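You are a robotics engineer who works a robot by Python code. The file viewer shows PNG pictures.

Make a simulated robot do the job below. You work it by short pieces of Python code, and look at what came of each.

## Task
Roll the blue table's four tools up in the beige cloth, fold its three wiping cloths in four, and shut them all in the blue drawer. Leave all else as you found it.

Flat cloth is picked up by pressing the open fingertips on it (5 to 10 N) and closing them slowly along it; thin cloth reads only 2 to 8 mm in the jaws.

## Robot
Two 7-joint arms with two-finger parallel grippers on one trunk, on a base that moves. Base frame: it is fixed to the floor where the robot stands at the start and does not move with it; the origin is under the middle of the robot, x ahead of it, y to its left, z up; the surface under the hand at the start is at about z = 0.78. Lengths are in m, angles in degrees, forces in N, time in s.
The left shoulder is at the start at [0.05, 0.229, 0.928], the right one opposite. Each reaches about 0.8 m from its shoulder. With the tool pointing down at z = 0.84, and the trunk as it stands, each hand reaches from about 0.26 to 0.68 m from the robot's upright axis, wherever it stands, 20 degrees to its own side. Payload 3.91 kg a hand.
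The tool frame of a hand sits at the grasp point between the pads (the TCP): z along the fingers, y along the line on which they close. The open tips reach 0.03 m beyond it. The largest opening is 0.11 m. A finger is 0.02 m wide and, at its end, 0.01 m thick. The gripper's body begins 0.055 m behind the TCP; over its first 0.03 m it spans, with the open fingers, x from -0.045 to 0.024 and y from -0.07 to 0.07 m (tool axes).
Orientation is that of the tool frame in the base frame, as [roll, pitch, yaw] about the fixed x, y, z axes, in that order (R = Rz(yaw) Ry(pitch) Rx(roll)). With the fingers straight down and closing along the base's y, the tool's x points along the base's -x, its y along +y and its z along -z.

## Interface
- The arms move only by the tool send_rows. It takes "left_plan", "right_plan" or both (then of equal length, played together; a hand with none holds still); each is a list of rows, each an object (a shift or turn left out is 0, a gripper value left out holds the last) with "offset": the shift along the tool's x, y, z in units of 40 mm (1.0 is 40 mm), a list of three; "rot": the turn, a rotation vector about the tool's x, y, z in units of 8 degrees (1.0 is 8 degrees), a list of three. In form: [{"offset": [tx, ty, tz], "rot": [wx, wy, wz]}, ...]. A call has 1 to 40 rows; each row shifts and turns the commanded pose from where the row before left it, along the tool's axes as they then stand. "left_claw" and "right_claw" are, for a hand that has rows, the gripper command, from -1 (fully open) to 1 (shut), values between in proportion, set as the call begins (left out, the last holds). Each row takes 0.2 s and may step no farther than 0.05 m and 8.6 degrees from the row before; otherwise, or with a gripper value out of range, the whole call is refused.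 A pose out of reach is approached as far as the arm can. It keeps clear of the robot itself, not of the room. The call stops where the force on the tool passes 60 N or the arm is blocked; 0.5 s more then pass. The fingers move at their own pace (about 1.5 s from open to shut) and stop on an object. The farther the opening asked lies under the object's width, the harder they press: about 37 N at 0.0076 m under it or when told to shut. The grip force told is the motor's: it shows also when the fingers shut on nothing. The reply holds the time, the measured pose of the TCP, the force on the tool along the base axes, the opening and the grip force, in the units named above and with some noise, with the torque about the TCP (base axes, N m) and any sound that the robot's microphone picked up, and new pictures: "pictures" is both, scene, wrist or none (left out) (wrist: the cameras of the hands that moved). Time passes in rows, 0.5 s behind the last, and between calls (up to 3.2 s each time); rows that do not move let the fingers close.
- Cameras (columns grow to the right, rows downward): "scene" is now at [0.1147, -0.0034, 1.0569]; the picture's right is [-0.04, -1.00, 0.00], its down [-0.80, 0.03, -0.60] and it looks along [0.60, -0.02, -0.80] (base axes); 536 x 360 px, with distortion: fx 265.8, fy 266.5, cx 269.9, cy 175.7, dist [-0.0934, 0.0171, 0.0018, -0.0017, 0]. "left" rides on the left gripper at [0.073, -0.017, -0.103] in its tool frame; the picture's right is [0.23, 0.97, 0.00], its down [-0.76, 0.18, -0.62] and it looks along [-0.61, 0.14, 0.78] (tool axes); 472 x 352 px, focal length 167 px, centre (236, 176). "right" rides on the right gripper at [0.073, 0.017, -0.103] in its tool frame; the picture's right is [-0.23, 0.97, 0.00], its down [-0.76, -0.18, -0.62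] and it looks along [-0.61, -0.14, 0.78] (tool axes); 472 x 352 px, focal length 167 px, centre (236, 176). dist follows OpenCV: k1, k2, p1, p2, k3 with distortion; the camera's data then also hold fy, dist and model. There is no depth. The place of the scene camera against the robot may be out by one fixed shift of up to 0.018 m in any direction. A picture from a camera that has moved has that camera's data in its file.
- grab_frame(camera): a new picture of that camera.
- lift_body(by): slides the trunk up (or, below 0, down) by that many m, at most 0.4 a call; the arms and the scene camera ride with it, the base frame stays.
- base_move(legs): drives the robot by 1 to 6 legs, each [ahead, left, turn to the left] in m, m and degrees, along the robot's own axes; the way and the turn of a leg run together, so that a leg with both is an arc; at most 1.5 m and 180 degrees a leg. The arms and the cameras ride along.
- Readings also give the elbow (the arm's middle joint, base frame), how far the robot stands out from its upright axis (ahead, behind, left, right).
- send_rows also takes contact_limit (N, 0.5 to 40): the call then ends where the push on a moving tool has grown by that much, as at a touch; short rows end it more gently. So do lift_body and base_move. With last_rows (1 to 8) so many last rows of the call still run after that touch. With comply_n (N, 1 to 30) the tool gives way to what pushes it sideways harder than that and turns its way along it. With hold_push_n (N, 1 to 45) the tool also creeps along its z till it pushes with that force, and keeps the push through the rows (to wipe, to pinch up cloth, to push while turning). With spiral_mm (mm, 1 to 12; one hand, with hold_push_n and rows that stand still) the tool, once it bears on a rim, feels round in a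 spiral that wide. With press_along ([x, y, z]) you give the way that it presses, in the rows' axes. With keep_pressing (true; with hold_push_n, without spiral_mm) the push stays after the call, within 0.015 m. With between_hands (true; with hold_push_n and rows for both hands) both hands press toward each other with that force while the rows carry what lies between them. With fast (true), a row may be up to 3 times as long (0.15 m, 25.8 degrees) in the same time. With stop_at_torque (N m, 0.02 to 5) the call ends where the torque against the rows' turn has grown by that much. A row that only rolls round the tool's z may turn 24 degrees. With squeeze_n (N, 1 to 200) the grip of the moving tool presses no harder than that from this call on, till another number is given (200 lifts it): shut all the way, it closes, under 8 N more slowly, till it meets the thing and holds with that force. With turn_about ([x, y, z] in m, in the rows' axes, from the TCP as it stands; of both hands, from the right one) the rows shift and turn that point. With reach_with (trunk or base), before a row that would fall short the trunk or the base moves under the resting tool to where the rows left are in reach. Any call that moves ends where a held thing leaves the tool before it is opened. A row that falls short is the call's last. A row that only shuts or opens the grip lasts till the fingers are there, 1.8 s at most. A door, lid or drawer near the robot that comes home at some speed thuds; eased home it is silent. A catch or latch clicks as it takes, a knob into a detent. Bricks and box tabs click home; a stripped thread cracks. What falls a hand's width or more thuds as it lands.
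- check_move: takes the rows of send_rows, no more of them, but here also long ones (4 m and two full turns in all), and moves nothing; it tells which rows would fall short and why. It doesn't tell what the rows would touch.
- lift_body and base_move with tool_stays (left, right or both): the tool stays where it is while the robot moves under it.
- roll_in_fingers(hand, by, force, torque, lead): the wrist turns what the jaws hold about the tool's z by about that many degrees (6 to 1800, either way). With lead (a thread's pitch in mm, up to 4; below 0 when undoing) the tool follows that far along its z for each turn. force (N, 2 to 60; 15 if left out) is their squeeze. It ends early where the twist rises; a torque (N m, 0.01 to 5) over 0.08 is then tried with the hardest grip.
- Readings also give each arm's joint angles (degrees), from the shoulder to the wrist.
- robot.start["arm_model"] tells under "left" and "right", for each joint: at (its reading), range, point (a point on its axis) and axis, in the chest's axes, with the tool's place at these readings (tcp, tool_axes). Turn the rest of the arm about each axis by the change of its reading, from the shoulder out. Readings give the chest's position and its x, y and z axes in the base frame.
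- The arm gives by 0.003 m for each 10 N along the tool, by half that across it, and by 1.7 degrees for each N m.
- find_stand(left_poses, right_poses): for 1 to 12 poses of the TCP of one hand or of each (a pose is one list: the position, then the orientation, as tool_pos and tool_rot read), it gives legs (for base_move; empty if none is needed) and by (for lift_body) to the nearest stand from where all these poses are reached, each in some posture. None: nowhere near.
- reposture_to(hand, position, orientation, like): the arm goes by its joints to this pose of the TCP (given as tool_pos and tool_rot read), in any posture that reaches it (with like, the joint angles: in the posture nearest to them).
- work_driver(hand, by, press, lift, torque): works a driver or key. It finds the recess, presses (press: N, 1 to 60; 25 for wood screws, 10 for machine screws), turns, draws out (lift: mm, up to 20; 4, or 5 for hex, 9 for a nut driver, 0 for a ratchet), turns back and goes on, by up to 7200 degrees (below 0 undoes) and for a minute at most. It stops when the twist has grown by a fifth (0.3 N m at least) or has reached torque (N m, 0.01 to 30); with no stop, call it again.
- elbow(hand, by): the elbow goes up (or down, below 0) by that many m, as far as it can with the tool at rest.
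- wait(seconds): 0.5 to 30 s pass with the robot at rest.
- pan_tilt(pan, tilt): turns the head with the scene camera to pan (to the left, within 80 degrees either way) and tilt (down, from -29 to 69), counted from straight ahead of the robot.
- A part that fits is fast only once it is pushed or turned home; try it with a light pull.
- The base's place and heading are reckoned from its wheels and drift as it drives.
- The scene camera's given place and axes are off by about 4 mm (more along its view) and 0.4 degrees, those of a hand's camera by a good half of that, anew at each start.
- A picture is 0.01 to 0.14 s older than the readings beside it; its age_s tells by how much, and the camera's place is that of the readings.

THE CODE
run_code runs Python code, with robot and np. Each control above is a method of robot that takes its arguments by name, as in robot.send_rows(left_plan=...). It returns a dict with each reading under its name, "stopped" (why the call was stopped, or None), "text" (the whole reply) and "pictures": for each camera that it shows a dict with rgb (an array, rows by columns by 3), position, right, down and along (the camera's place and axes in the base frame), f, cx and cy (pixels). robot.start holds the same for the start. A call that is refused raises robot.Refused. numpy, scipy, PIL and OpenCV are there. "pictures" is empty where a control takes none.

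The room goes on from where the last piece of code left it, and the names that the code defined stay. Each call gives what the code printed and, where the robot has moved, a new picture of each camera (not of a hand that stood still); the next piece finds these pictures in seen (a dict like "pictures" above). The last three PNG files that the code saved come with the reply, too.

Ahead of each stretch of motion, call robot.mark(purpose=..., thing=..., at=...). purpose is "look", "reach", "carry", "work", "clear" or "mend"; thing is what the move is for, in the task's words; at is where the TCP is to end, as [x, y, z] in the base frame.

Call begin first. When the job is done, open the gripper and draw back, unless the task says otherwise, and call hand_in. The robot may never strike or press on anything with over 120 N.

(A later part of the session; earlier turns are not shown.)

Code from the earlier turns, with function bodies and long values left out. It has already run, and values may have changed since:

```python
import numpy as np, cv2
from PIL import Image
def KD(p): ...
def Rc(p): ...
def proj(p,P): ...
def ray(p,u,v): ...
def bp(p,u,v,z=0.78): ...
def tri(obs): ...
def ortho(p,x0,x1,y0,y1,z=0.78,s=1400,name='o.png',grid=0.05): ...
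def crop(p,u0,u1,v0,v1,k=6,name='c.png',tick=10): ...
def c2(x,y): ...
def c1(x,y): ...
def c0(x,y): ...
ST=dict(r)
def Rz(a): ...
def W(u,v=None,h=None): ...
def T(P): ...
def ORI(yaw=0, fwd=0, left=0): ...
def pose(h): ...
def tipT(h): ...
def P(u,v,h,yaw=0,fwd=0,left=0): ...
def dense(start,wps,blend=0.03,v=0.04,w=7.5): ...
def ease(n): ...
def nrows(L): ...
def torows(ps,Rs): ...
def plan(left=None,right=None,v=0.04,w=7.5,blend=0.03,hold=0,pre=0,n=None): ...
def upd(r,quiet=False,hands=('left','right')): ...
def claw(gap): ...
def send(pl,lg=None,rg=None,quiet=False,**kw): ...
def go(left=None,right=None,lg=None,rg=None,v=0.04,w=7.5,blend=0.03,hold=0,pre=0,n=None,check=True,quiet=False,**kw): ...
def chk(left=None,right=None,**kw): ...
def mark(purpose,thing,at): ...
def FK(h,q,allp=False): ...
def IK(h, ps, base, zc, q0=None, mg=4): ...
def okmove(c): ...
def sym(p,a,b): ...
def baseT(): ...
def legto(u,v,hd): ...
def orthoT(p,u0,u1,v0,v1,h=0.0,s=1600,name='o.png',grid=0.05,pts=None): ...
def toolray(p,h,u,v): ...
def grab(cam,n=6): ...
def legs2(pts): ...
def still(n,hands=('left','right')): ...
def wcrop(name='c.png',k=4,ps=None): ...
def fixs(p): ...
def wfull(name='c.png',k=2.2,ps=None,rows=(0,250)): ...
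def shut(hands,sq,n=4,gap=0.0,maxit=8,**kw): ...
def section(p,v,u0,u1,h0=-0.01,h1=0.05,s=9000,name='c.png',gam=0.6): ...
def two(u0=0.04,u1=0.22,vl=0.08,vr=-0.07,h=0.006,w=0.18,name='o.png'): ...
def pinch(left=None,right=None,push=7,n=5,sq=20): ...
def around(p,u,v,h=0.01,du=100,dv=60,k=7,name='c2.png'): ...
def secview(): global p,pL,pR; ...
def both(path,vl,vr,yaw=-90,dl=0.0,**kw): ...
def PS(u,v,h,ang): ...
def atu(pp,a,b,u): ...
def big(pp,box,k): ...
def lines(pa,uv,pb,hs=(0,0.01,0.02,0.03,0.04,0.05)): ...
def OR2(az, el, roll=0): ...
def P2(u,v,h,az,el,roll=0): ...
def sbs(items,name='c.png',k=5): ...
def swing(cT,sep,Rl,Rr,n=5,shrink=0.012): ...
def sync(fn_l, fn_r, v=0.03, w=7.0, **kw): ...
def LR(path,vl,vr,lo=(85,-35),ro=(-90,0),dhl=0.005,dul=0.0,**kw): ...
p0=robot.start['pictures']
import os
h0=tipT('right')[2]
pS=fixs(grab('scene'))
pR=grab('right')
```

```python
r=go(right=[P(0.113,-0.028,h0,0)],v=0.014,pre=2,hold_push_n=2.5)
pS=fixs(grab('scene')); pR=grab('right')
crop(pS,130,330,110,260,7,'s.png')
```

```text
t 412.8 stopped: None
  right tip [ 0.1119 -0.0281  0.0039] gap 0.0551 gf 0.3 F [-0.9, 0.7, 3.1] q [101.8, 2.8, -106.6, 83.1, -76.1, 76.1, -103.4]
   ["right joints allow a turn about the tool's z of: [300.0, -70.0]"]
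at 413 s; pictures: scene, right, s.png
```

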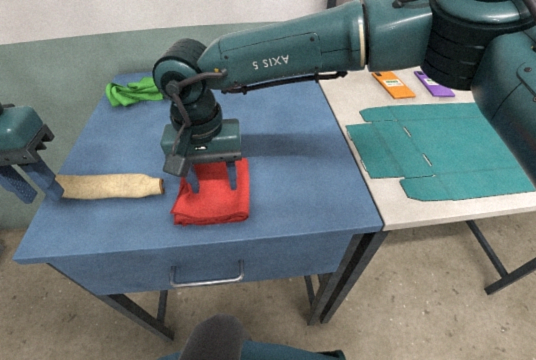

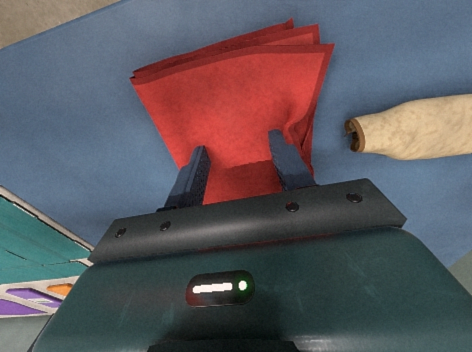

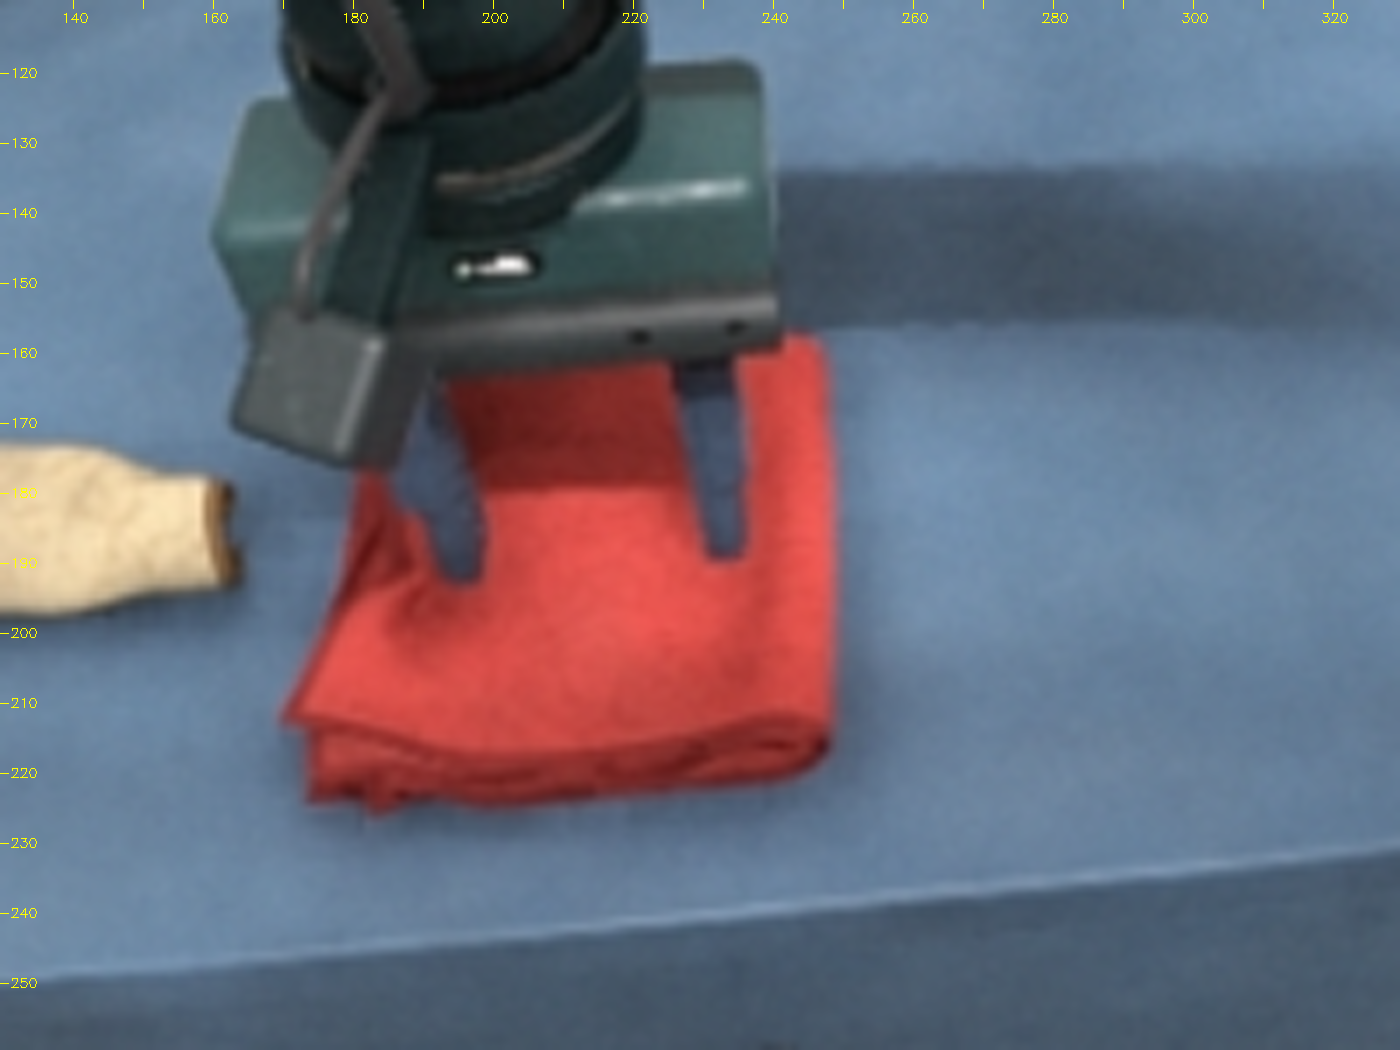

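```python
h0=tipT('right')[2]
r=go(right=[P(0.285,-0.205,h0,0)],v=0.024,hold_push_n=2.5)
mark('clear','folded red cloth',P(0.25,-0.21,0.10,0))
r=go(right=[P(0.283,-0.205,0.035,0),P(0.25,-0.21,0.10,0)],v=0.035,quiet=True)
pS=fixs(grab('scene')); pR=grab('right')
crop(pS,0,536,0,360,3,'s.png')
import linecache
ks=sorted([k for k in linecache.cache if k.startswith('code')],key=lambda s:int(s[4:]))
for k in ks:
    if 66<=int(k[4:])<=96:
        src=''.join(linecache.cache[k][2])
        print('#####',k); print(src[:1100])
```

```text
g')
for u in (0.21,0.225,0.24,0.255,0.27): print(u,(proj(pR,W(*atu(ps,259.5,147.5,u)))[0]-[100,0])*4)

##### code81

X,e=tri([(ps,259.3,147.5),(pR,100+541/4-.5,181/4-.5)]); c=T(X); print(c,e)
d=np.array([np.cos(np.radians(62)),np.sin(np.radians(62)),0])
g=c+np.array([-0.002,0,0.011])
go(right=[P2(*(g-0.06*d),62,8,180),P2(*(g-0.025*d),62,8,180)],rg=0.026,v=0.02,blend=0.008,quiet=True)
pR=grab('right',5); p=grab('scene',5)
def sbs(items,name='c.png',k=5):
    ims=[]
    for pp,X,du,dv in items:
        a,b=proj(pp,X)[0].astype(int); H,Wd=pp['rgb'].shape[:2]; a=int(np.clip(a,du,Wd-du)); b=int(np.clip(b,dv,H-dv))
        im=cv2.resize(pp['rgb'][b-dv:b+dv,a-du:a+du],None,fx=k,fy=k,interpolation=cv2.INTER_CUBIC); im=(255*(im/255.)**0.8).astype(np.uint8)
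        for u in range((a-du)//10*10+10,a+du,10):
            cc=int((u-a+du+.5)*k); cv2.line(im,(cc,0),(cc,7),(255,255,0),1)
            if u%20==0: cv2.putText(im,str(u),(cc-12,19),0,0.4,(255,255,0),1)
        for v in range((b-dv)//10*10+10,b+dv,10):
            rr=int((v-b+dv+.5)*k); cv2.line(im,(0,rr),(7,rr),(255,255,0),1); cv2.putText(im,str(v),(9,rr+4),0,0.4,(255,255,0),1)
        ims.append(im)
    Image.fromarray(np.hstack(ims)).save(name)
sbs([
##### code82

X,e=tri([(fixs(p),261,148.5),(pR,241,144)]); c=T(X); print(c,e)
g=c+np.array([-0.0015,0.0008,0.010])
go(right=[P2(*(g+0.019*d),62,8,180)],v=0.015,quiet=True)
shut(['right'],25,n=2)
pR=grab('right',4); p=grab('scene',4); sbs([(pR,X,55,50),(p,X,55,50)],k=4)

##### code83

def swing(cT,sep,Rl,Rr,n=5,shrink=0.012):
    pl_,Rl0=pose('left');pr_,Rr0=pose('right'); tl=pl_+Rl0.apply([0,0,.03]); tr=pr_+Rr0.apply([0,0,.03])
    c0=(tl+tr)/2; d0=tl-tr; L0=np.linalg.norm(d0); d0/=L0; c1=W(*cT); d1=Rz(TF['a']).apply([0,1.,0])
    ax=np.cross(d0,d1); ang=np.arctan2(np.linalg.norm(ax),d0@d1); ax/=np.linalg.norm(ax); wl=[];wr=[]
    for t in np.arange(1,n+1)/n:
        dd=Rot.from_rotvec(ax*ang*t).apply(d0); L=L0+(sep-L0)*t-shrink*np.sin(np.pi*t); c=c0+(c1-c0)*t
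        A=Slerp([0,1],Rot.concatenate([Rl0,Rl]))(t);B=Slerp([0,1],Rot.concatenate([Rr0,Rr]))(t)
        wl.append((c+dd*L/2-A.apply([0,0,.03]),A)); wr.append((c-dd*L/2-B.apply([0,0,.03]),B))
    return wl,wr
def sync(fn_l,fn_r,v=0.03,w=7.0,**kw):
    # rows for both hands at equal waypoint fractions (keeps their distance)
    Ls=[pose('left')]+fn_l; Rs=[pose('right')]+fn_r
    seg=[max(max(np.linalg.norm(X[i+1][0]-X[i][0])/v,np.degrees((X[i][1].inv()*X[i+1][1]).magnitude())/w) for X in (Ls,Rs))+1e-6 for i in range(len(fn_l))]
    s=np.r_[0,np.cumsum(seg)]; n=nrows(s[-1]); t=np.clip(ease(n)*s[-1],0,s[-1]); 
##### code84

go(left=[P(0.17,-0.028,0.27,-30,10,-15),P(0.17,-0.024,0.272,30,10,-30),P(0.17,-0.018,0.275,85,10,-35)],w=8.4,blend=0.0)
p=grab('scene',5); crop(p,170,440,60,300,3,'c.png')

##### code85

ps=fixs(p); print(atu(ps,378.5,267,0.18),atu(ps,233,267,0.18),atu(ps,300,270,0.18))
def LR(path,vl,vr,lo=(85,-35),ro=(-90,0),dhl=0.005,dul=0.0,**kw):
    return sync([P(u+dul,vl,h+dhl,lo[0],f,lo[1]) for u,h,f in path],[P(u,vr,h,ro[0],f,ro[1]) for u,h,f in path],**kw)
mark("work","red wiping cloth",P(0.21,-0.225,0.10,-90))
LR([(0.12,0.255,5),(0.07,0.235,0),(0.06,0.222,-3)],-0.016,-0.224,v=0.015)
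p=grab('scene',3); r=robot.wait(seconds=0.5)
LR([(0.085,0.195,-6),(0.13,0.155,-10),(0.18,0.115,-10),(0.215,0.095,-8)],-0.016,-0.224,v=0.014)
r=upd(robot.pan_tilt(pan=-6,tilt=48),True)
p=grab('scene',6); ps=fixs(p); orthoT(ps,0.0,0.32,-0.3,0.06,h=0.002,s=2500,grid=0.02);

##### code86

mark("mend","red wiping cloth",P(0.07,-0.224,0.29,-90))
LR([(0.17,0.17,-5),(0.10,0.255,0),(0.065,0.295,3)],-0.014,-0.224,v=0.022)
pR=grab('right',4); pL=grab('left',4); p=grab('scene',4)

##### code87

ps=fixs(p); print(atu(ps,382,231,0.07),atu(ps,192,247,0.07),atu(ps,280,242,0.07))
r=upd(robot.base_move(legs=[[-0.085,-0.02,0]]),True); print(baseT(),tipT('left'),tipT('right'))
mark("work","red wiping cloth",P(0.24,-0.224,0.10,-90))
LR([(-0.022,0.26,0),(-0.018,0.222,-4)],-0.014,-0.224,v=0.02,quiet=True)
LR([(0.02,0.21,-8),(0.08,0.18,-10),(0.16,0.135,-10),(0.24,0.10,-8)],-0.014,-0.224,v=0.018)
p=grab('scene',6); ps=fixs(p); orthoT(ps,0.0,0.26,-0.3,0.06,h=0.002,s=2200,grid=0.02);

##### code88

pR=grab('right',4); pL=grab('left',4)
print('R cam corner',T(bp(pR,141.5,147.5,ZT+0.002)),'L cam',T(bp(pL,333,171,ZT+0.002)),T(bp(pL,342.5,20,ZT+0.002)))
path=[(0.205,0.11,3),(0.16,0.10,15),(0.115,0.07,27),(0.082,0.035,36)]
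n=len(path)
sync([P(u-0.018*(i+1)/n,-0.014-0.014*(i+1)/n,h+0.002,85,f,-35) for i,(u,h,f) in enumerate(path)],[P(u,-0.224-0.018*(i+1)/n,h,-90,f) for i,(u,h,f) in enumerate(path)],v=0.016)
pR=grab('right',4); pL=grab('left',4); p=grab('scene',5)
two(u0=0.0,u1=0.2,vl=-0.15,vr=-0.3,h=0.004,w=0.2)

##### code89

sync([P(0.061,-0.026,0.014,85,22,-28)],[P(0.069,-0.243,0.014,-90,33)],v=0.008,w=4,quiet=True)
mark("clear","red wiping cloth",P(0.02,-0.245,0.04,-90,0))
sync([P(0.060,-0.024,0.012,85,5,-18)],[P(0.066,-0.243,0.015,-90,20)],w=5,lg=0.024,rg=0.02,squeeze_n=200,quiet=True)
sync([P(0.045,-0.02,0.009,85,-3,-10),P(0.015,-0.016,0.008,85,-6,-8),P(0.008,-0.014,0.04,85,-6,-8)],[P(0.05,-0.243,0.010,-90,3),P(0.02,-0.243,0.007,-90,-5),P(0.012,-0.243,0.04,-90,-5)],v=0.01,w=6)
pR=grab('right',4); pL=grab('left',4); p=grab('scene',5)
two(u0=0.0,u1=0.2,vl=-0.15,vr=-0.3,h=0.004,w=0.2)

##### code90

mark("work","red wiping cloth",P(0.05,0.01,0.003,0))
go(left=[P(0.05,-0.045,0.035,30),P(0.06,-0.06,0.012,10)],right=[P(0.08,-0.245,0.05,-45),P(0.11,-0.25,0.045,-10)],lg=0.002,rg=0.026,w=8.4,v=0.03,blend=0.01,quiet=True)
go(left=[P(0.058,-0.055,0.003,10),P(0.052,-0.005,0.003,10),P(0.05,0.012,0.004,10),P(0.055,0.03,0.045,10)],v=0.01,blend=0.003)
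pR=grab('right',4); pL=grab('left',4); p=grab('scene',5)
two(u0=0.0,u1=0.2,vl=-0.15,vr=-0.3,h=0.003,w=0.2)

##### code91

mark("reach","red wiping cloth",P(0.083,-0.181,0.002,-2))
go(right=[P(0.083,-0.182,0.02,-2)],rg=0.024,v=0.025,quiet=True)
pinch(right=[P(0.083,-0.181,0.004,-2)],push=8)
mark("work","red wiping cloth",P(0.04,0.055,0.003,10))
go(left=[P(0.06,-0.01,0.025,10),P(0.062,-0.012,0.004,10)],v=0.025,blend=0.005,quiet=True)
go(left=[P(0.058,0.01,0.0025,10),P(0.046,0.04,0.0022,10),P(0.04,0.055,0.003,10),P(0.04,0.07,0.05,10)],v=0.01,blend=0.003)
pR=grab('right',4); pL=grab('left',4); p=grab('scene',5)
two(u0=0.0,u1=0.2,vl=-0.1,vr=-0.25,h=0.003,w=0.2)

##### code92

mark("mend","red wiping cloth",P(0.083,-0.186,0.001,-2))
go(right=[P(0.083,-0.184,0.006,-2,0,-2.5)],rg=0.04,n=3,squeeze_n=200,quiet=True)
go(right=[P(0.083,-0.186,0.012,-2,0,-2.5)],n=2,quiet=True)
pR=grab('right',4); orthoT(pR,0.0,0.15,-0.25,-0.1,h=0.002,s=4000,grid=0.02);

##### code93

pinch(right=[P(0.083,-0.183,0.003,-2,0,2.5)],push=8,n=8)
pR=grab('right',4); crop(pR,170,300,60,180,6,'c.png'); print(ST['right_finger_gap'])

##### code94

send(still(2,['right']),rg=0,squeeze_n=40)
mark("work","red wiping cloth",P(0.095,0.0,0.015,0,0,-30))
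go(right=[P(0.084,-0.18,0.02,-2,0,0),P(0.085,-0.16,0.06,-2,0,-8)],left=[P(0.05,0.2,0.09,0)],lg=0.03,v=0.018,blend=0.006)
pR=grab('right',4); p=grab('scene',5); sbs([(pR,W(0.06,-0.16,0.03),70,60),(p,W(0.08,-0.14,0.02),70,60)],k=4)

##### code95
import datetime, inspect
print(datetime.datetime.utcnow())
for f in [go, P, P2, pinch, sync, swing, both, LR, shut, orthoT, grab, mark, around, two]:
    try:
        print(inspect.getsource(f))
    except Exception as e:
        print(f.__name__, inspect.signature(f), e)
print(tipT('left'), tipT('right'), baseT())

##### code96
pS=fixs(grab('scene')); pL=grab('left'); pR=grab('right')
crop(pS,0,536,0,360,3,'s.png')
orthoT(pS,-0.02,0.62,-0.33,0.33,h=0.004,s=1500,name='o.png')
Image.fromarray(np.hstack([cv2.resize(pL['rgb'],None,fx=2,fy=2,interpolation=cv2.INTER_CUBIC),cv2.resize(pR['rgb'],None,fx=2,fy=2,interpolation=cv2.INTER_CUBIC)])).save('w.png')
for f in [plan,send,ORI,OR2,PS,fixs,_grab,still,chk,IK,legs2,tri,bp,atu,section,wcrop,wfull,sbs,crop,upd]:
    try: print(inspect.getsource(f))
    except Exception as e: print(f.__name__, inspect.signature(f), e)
at 417 s; pictures: scene, right, s.png
```

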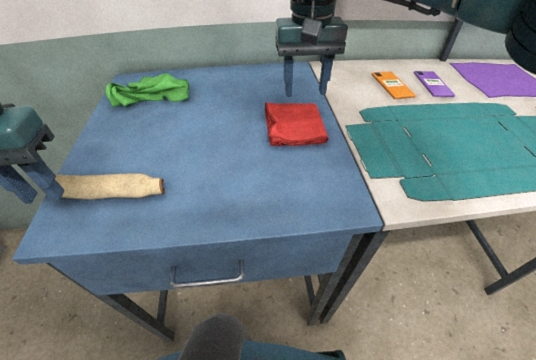

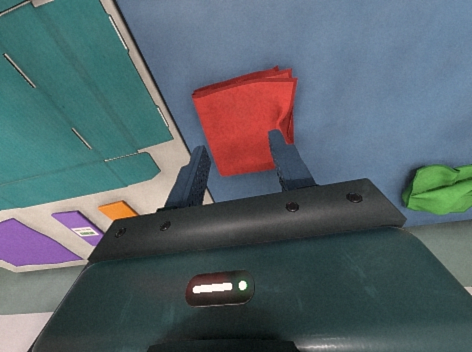

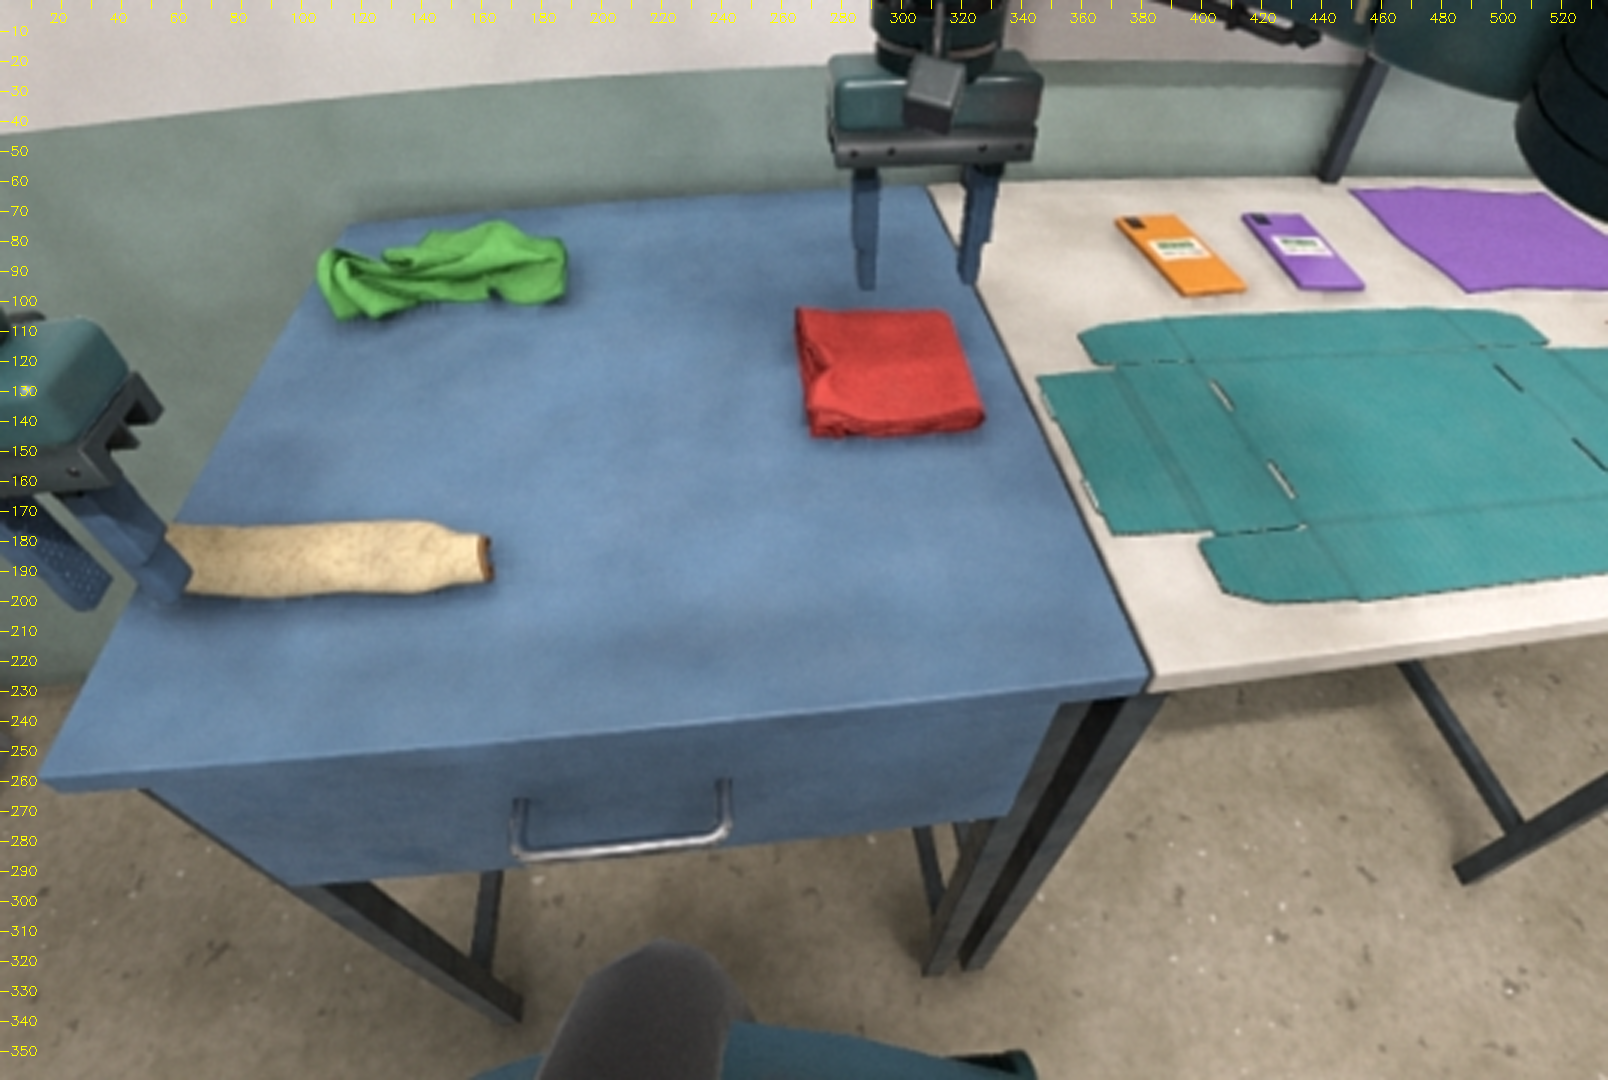

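```python
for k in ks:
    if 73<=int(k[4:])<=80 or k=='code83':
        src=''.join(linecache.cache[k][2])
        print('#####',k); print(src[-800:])
crop(pS,95,205,60,120,12,'c.png')
crop(pR,390,472,150,230,10,'c2.png')
```

```text
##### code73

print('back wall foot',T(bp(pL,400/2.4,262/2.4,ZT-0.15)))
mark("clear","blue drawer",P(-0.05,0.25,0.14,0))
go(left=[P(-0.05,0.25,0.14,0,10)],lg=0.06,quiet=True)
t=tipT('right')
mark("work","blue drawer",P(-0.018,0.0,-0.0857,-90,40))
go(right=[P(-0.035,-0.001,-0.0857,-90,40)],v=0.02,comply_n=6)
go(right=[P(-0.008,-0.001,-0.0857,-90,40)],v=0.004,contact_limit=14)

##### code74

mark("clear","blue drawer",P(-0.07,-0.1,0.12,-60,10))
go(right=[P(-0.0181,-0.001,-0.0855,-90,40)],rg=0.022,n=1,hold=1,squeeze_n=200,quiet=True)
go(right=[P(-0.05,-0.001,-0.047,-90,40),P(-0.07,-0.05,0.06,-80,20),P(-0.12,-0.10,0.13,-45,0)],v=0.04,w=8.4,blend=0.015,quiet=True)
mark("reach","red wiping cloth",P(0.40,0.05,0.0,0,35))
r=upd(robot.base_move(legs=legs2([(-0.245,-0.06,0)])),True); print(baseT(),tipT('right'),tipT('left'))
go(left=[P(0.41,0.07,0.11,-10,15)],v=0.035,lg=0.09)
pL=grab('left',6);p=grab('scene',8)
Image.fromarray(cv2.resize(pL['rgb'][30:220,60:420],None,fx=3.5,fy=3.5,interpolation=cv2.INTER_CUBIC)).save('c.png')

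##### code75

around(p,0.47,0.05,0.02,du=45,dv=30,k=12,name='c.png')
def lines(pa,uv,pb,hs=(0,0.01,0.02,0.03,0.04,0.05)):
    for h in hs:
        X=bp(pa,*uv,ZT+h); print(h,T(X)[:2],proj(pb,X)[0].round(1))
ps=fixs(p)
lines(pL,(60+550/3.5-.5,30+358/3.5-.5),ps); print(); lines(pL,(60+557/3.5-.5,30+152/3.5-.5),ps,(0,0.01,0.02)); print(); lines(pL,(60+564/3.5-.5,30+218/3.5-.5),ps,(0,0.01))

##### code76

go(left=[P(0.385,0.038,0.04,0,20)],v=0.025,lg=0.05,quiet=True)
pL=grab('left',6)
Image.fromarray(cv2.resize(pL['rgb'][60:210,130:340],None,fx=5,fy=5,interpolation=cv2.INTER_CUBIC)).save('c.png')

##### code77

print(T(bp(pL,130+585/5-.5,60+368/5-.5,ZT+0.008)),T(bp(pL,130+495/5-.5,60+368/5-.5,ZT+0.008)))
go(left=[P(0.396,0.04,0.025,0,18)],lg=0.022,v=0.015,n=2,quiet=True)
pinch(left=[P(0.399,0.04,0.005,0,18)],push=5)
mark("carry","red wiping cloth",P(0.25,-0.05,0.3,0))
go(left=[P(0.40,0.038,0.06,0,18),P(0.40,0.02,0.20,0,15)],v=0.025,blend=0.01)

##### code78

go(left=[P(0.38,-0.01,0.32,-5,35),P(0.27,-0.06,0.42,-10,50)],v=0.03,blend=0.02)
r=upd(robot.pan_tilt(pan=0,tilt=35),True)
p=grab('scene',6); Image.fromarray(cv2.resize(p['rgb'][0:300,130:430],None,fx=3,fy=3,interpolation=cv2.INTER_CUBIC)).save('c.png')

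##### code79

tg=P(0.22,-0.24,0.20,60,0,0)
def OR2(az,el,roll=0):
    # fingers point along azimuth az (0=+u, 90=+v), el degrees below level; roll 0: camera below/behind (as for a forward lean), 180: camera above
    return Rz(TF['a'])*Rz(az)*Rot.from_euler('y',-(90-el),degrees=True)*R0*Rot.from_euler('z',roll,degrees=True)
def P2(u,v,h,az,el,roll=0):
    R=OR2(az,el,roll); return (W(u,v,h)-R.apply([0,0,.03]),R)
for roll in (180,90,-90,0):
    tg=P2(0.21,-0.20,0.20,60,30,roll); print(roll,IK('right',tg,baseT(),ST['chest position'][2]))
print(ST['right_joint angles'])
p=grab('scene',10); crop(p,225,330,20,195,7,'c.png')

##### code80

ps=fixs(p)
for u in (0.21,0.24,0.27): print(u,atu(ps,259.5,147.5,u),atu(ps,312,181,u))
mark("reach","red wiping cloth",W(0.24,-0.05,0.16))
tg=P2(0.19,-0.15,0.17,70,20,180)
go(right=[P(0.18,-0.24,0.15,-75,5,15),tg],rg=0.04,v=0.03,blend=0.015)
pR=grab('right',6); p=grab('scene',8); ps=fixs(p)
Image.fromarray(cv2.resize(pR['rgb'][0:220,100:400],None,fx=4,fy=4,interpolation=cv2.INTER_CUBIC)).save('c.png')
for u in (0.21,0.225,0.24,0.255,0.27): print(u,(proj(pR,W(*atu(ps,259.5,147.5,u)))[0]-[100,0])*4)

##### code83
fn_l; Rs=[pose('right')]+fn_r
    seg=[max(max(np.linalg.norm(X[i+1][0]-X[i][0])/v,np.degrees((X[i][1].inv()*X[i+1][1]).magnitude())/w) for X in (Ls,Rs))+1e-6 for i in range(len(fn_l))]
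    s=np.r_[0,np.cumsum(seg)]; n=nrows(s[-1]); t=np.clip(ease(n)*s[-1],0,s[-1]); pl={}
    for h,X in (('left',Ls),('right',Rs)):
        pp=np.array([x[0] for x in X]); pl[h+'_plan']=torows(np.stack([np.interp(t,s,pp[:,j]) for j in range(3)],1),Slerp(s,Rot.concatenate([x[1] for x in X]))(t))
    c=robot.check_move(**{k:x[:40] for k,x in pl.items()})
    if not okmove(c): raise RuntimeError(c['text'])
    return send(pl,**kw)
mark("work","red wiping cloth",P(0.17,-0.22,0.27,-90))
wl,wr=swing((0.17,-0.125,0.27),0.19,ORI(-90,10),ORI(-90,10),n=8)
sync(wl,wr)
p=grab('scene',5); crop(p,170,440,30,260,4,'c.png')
at 417 s; pictures: c.png, c2.png
```

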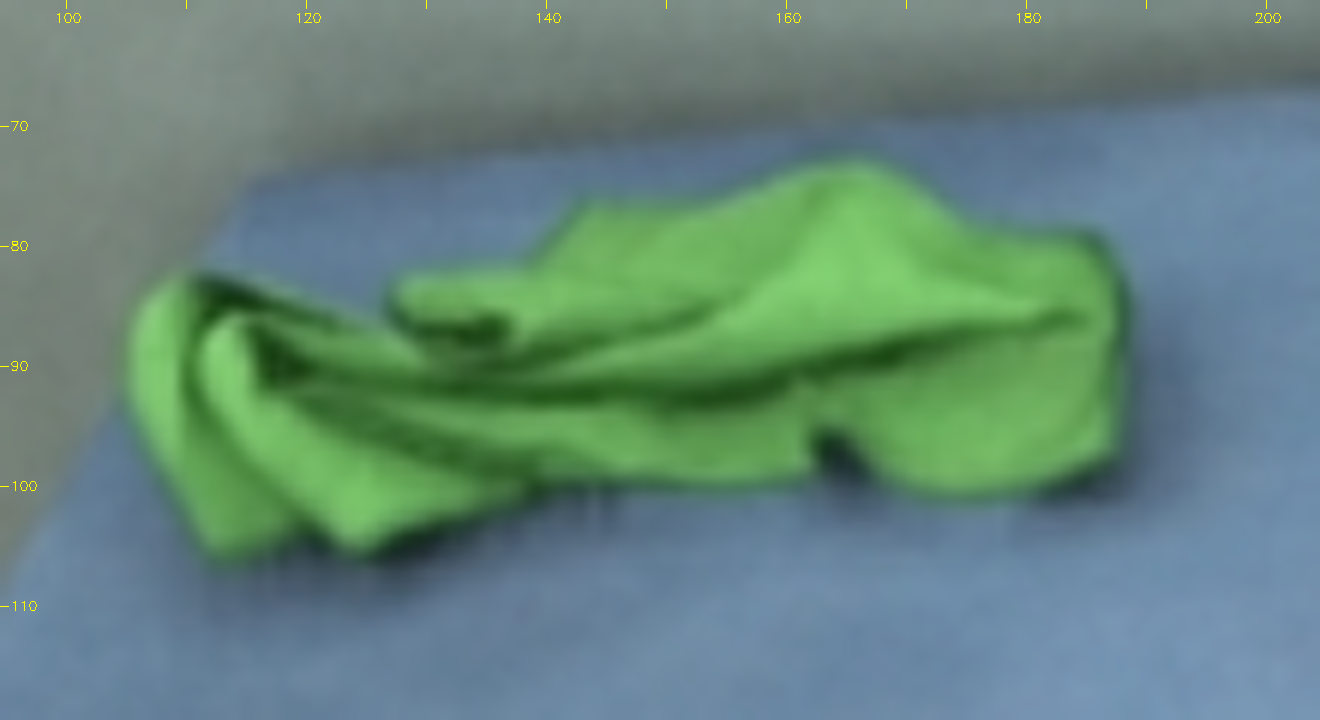

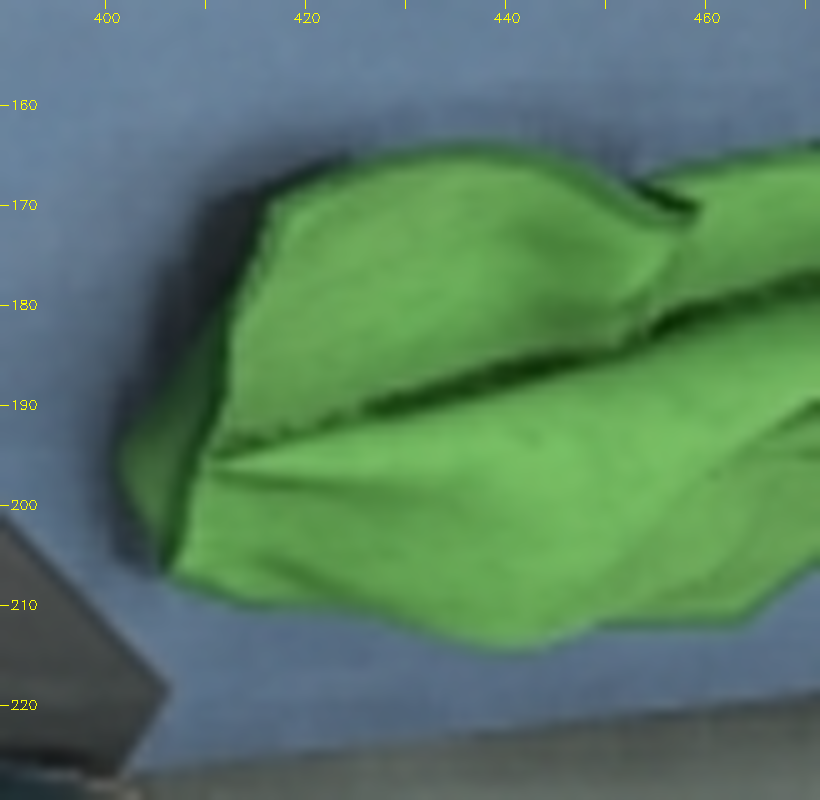

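```python
for a in [(187.3,97.3),(187,96.5),(186.5,98)]:
    X,e=tri([(pS,*a),(pR,416.5,169.5)]); print(T(X),np.round(e,4))
X,e=tri([(pS,187.5,80),(pR,406,206.5)]); print(T(X),np.round(e,4))
X,e=tri([(pS,163.5,95.5),(pR,458.5,171)]); print(T(X),np.round(e,4))
zc=ST['chest position'][2]; print(zc)
for base in [baseT(),(-0.29,-0.07,0),(-0.245,-0.06,0)]:
  for yaw,f in [(0,18),(0,30),(0,45),(-90,45),(90,45),(-90,55),(90,55)]:
    print(np.round(base,3),yaw,f,IK('left',P(0.43,0.06,0.004,yaw,f),base,zc))
```

```text
[0.3979 0.0497 0.0174] [0.0002 0.0002]
[0.3979 0.0496 0.0186] [0.0012 0.0012]
[0.4008 0.0528 0.0142] [0.0001 0.0001]
[0.4818 0.0581 0.0226] [0.0017 0.0017]
[0.4128 0.1112 0.0199] [0.0007 0.0007]
1.016
[-0.33  -0.078  0.1  ] 0 18 (array([ 87.,  -4., -80.,   8.,  75., -68.,  13.]), 32.7)
[-0.33  -0.078  0.1  ] 0 30 (array([ 86.,   0., -87.,  18.,  75., -59.,  21.]), 0.0)
[-0.33  -0.078  0.1  ] 0 45 (array([ 81.,  16., -87.,  51.,  51., -51.,  48.]), 0.0)
[-0.33  -0.078  0.1  ] -90 45 (array([ 86.,  16., -99.,  51.,  59., -46., -38.]), 0.0)
[-0.33  -0.078  0.1  ] 90 45 (array([ 71.,  13., -63.,  51.,  35., -58., 129.]), 0.0)
[-0.33  -0.078  0.1  ] -90 55 (array([  87.,   19., -106.,   60.,   41.,  -41.,  -17.]), 0.0)
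[-0.33  -0.078  0.1  ] 90 55 (array([ 66.,  17., -64.,  60.,  23., -52., 140.]), 0.0)
[-0.29 -0.07  0.  ] 0 18 (array([ 87.,  -3., -85.,  14.,  79., -71.,  17.]), 0.1)
[-0.29 -0.07  0.  ] 0 30 (array([ 84.,  14., -86.,  50.,  65., -65.,  40.]), 0.0)
[-0.29 -0.07  0.  ] 0 45 (array([ 79.,  22., -85.,  68.,  44., -57.,  57.]), 0.0)
[-0.29 -0.07  0.  ] -90 45 (array([  88.,   22., -100.,   68.,   52.,  -51.,  -26.]), 0.0)
[-0.29 -0.07  0.  ] 90 45 (array([ 71.,  21., -70.,  68.,  36., -63., 140.]), 0.0)
[-0.29 -0.07  0.  ] -90 55 (array([ 81.,  25., -95.,  74.,  31., -52., -16.]), 0.0)
[-0.29 -0.07  0.  ] 90 55 (array([ 63.,  22., -65.,  74.,  19., -59., 145.]), 0.0)
[-0.245 -0.06   0.   ] 0 18 (array([ 85.,  14., -84.,  51.,  73., -76.,  38.]), 0.0)
[-0.245 -0.06   0.   ] 0 30 (array([ 81.,  21., -82.,  68.,  58., -71.,  50.]), 0.0)
[-0.245 -0.06   0.   ] 0 45 (array([ 74.,  27., -79.,  82.,  37., -66.,  62.]), 0.0)
[-0.245 -0.06   0.   ] -90 45 (array([ 86.,  27., -98.,  82.,  45., -59., -19.]), 0.0)
[-0.245 -0.06   0.   ] 90 45 (array([ 64.,  23., -64.,  82.,  29., -72., 143.]), 0.0)
[-0.245 -0.06   0.   ] -90 55 (array([  86.,   28., -102.,   87.,   29.,  -57.,   -5.]), 0.0)
[-0.245 -0.06   0.   ] 90 55 (array([ 58.,  25., -62.,  87.,  15., -67., 148.]), 0.0)
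at 417 s; pictures: none, as the robot has not moved
```

```python
for base in [baseT(),(-0.30,-0.04,0),(-0.27,-0.03,0)]:
  for az,el in [(15,35),(30,35),(45,35),(30,30)]:
    print(np.round(base,3),az,el,IK('right',P2(0.415,0.062,0.019,az,el,90),base,zc))
  print('  L',IK('left',P2(0.42,0.23,0.019,0,35,90),base,zc),IK('left',P(0.40,0.22,0.09,0,25),base,zc))
print(P2(0,0,0,0,40,90)[1].apply([1,0,0]))
```

```text
[-0.33  -0.078  0.1  ] 15 35 (array([  80.,  -19.,  -90.,   24., -136.,   38.,  -39.]), 13.5)
[-0.33  -0.078  0.1  ] 30 35 (array([  81.,  -19.,  -91.,   16., -105.,   28.,  -78.]), 3.3)
[-0.33  -0.078  0.1  ] 45 35 (array([  81.,  -19.,  -91.,    8.,  -64.,   31., -125.]), 11.0)
[-0.33  -0.078  0.1  ] 30 30 (array([  82.,  -16., -106.,   23., -105.,   20.,  -62.]), 0.0)
  L (array([  86.,   40., -101.,   66.,   51.,  -31.,  -37.]), 0.0) (array([ 93.,  23., -81.,  35.,  78., -73.,  11.]), 0.0)
[-0.3  -0.04  0.  ] 15 35 (array([  80.,   -6.,  -92.,   48., -143.,   46.,  -29.]), 0.0)
[-0.3  -0.04  0.  ] 30 35 (array([  78.,   -1.,  -85.,   50., -131.,   36.,  -54.]), 0.0)
[-0.3  -0.04  0.  ] 45 35 (array([ 81.,   1., -91.,  43., -92.,  28., -94.]), 0.0)
[-0.3  -0.04  0.  ] 30 30 (array([  71.,    1.,  -75.,   54., -145.,   36.,  -53.]), 0.0)
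  L (array([  86.,   42., -101.,   78.,   40.,  -39.,  -25.]), 0.0) (array([ 89.,  29., -75.,  54.,  71., -78.,  24.]), 0.0)
[-0.27 -0.03  0.  ] 15 35 (array([  76.,   -0.,  -85.,   62., -152.,   54.,  -27.]), 0.0)
[-0.27 -0.03  0.  ] 30 35 (array([  72.,    5.,  -78.,   64., -142.,   44.,  -50.]), 0.0)
[-0.27 -0.03  0.  ] 45 35 (array([  79.,    8.,  -88.,   59., -109.,   30.,  -78.]), 0.0)
[-0.27 -0.03  0.  ] 30 30 (array([  65.,    5.,  -70.,   67., -153.,   43.,  -51.]), 0.0)
  L (array([  86.,   46., -100.,   87.,   35.,  -44.,  -20.]), 0.0) (array([ 89.,  35., -78.,  67.,  72., -80.,  32.]), 0.0)
[0.2588 0.9659 0.    ]
at 417 s; pictures: none, as the robot has not moved
```

```python
mark('reach','green wiping cloth',P2(0.41,0.06,0.019,25,35,90))
r=upd(robot.base_move(legs=legs2([(-0.295,-0.03,0)])),True); print(baseT())
go(left=[P(0.24,0.24,0.12,-45,25),P2(0.41,0.20,0.085,0,40,90)],right=[P(0.30,-0.08,0.10,-35,25,10),P2(0.375,0.035,0.04,25,35,90)],lg=0.03,rg=0.03,v=0.035,w=8,blend=0.02)
pS=fixs(grab('scene')); pL=grab('left'); pR=grab('right')
crop(pL,60,420,20,230,4,'c.png'); crop(pR,60,420,20,230,4,'c2.png'); around(pS,0.45,0.16,0.02,du=70,dv=40,k=9,name='s.png')
```

```text
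[-0.2929 -0.0321 -0.3   ]
t 422.0 stopped: None
  left tip [0.4103 0.1995 0.085 ] gap 0.0299 gf 0.0 F [1.0, -1.5, -0.3] q [83.2, 41.0, -80.9, 82.6, 47.7, -57.7, -39.1]
  right tip [0.3748 0.0356 0.0404] gap 0.0302 gf 0.1 F [-0.7, 0.0, 0.0] q [91.1, 8.9, -104.6, 73.6, -136.1, 40.9, -22.2]
   ["left joints allow a turn about the tool's z of: [160.0, -280.0]", "right joints allow a turn about the tool's z of: [240.0, -190.0]"]
at 422 s; pictures: scene, right, left, c.png, c2.png, s.png
```

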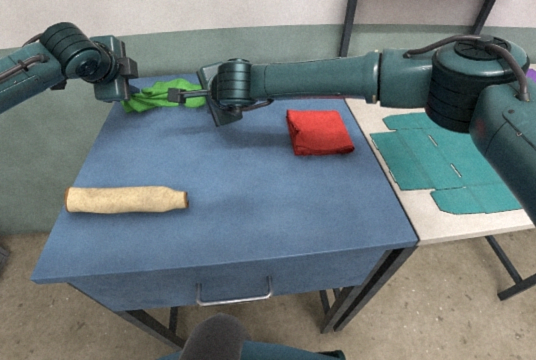

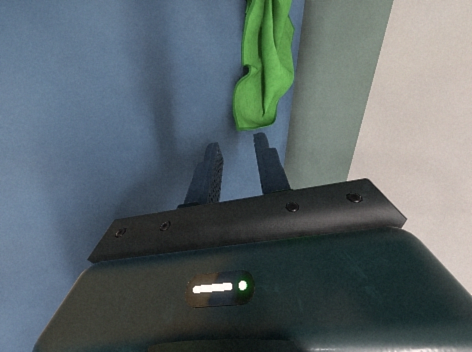

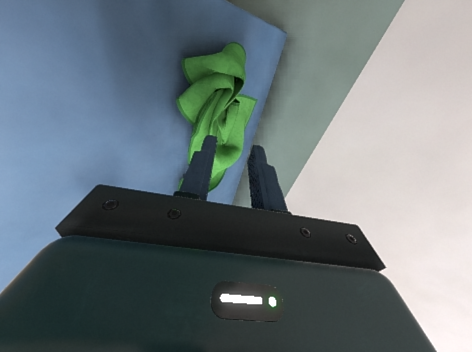

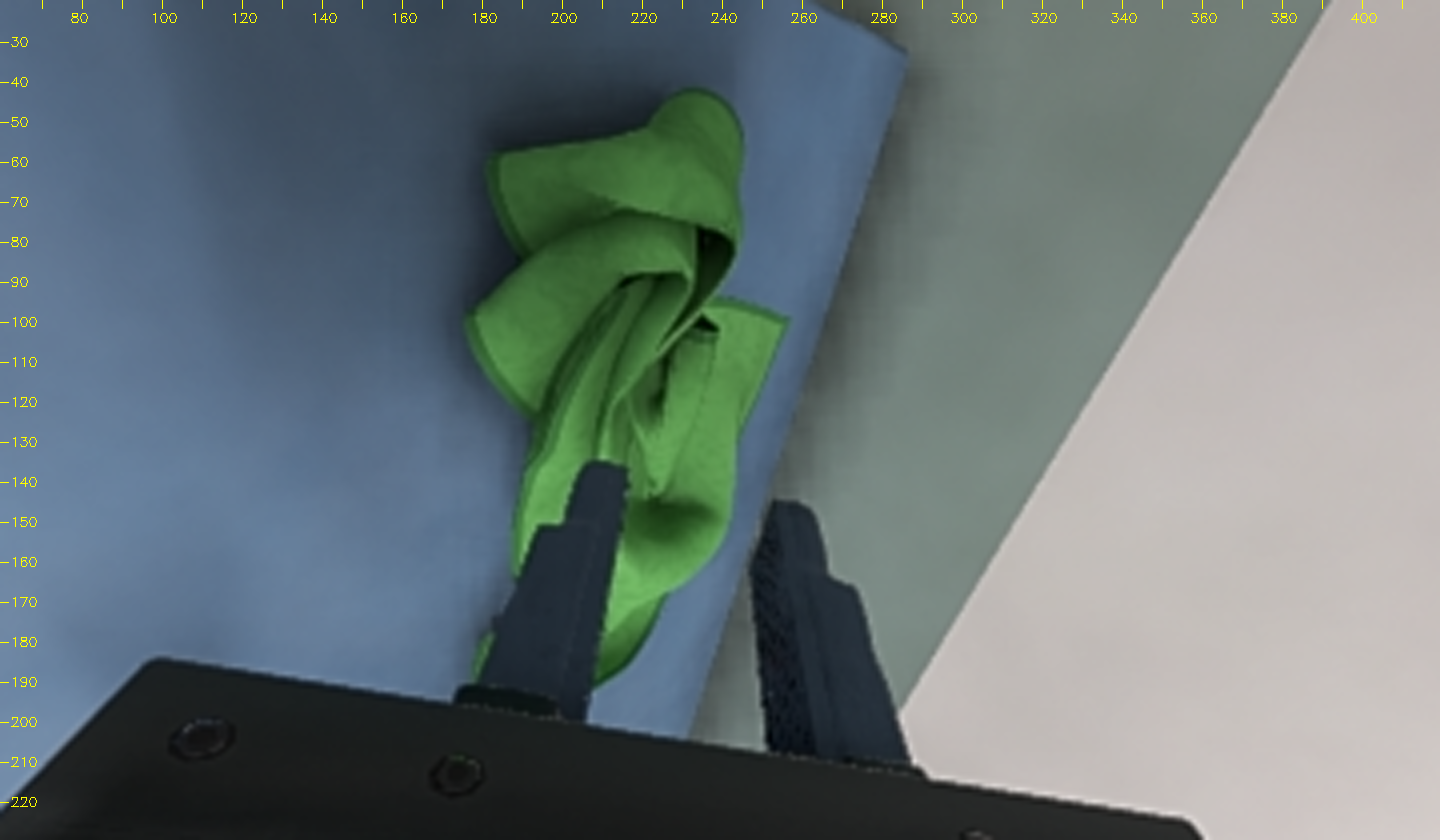

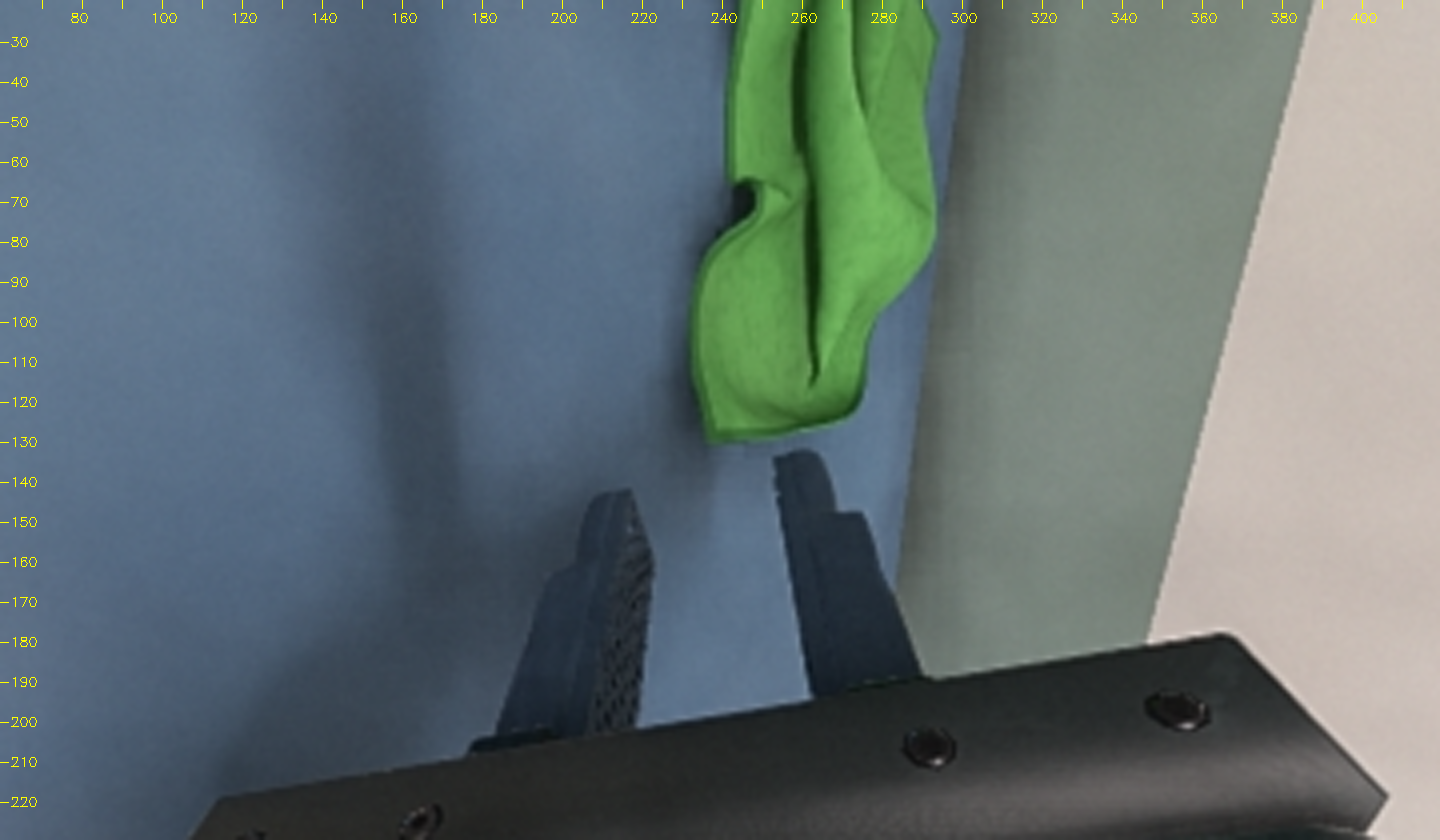

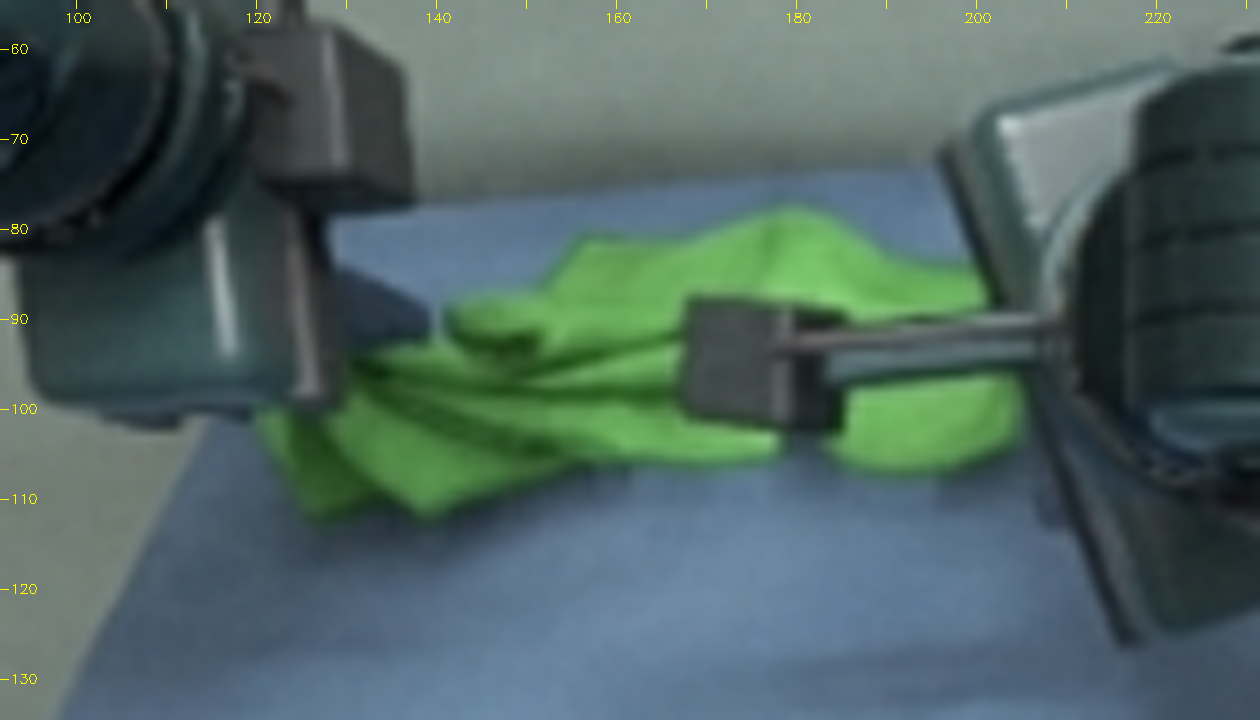

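```python
pL=grab('left',10); q=dict(pL); q['rgb']=(255*np.clip(pL['rgb']/255.*1.35,0,1)**0.8).astype(np.uint8)
crop(q,165,270,30,170,9,'c.png')
for nm,a,b in [('lobe1',(139,112),(176.5,99.5)),('lobe2',(127,112),(182,59)),('back corner',(156,81),(257,99))]:
    X,e=tri([(pS,*a),(pL,*b)]); print(nm,T(X),np.round(e,4))
```

```text
lobe1 [0.4056 0.2146 0.0038] [0.0009 0.0009]
lobe2 [0.4144 0.2485 0.0004] [0.0018 0.0018]
back corner [ 0.5708  0.2056 -0.0025] [0.0006 0.0006]
at 422 s; pictures: c.png
```

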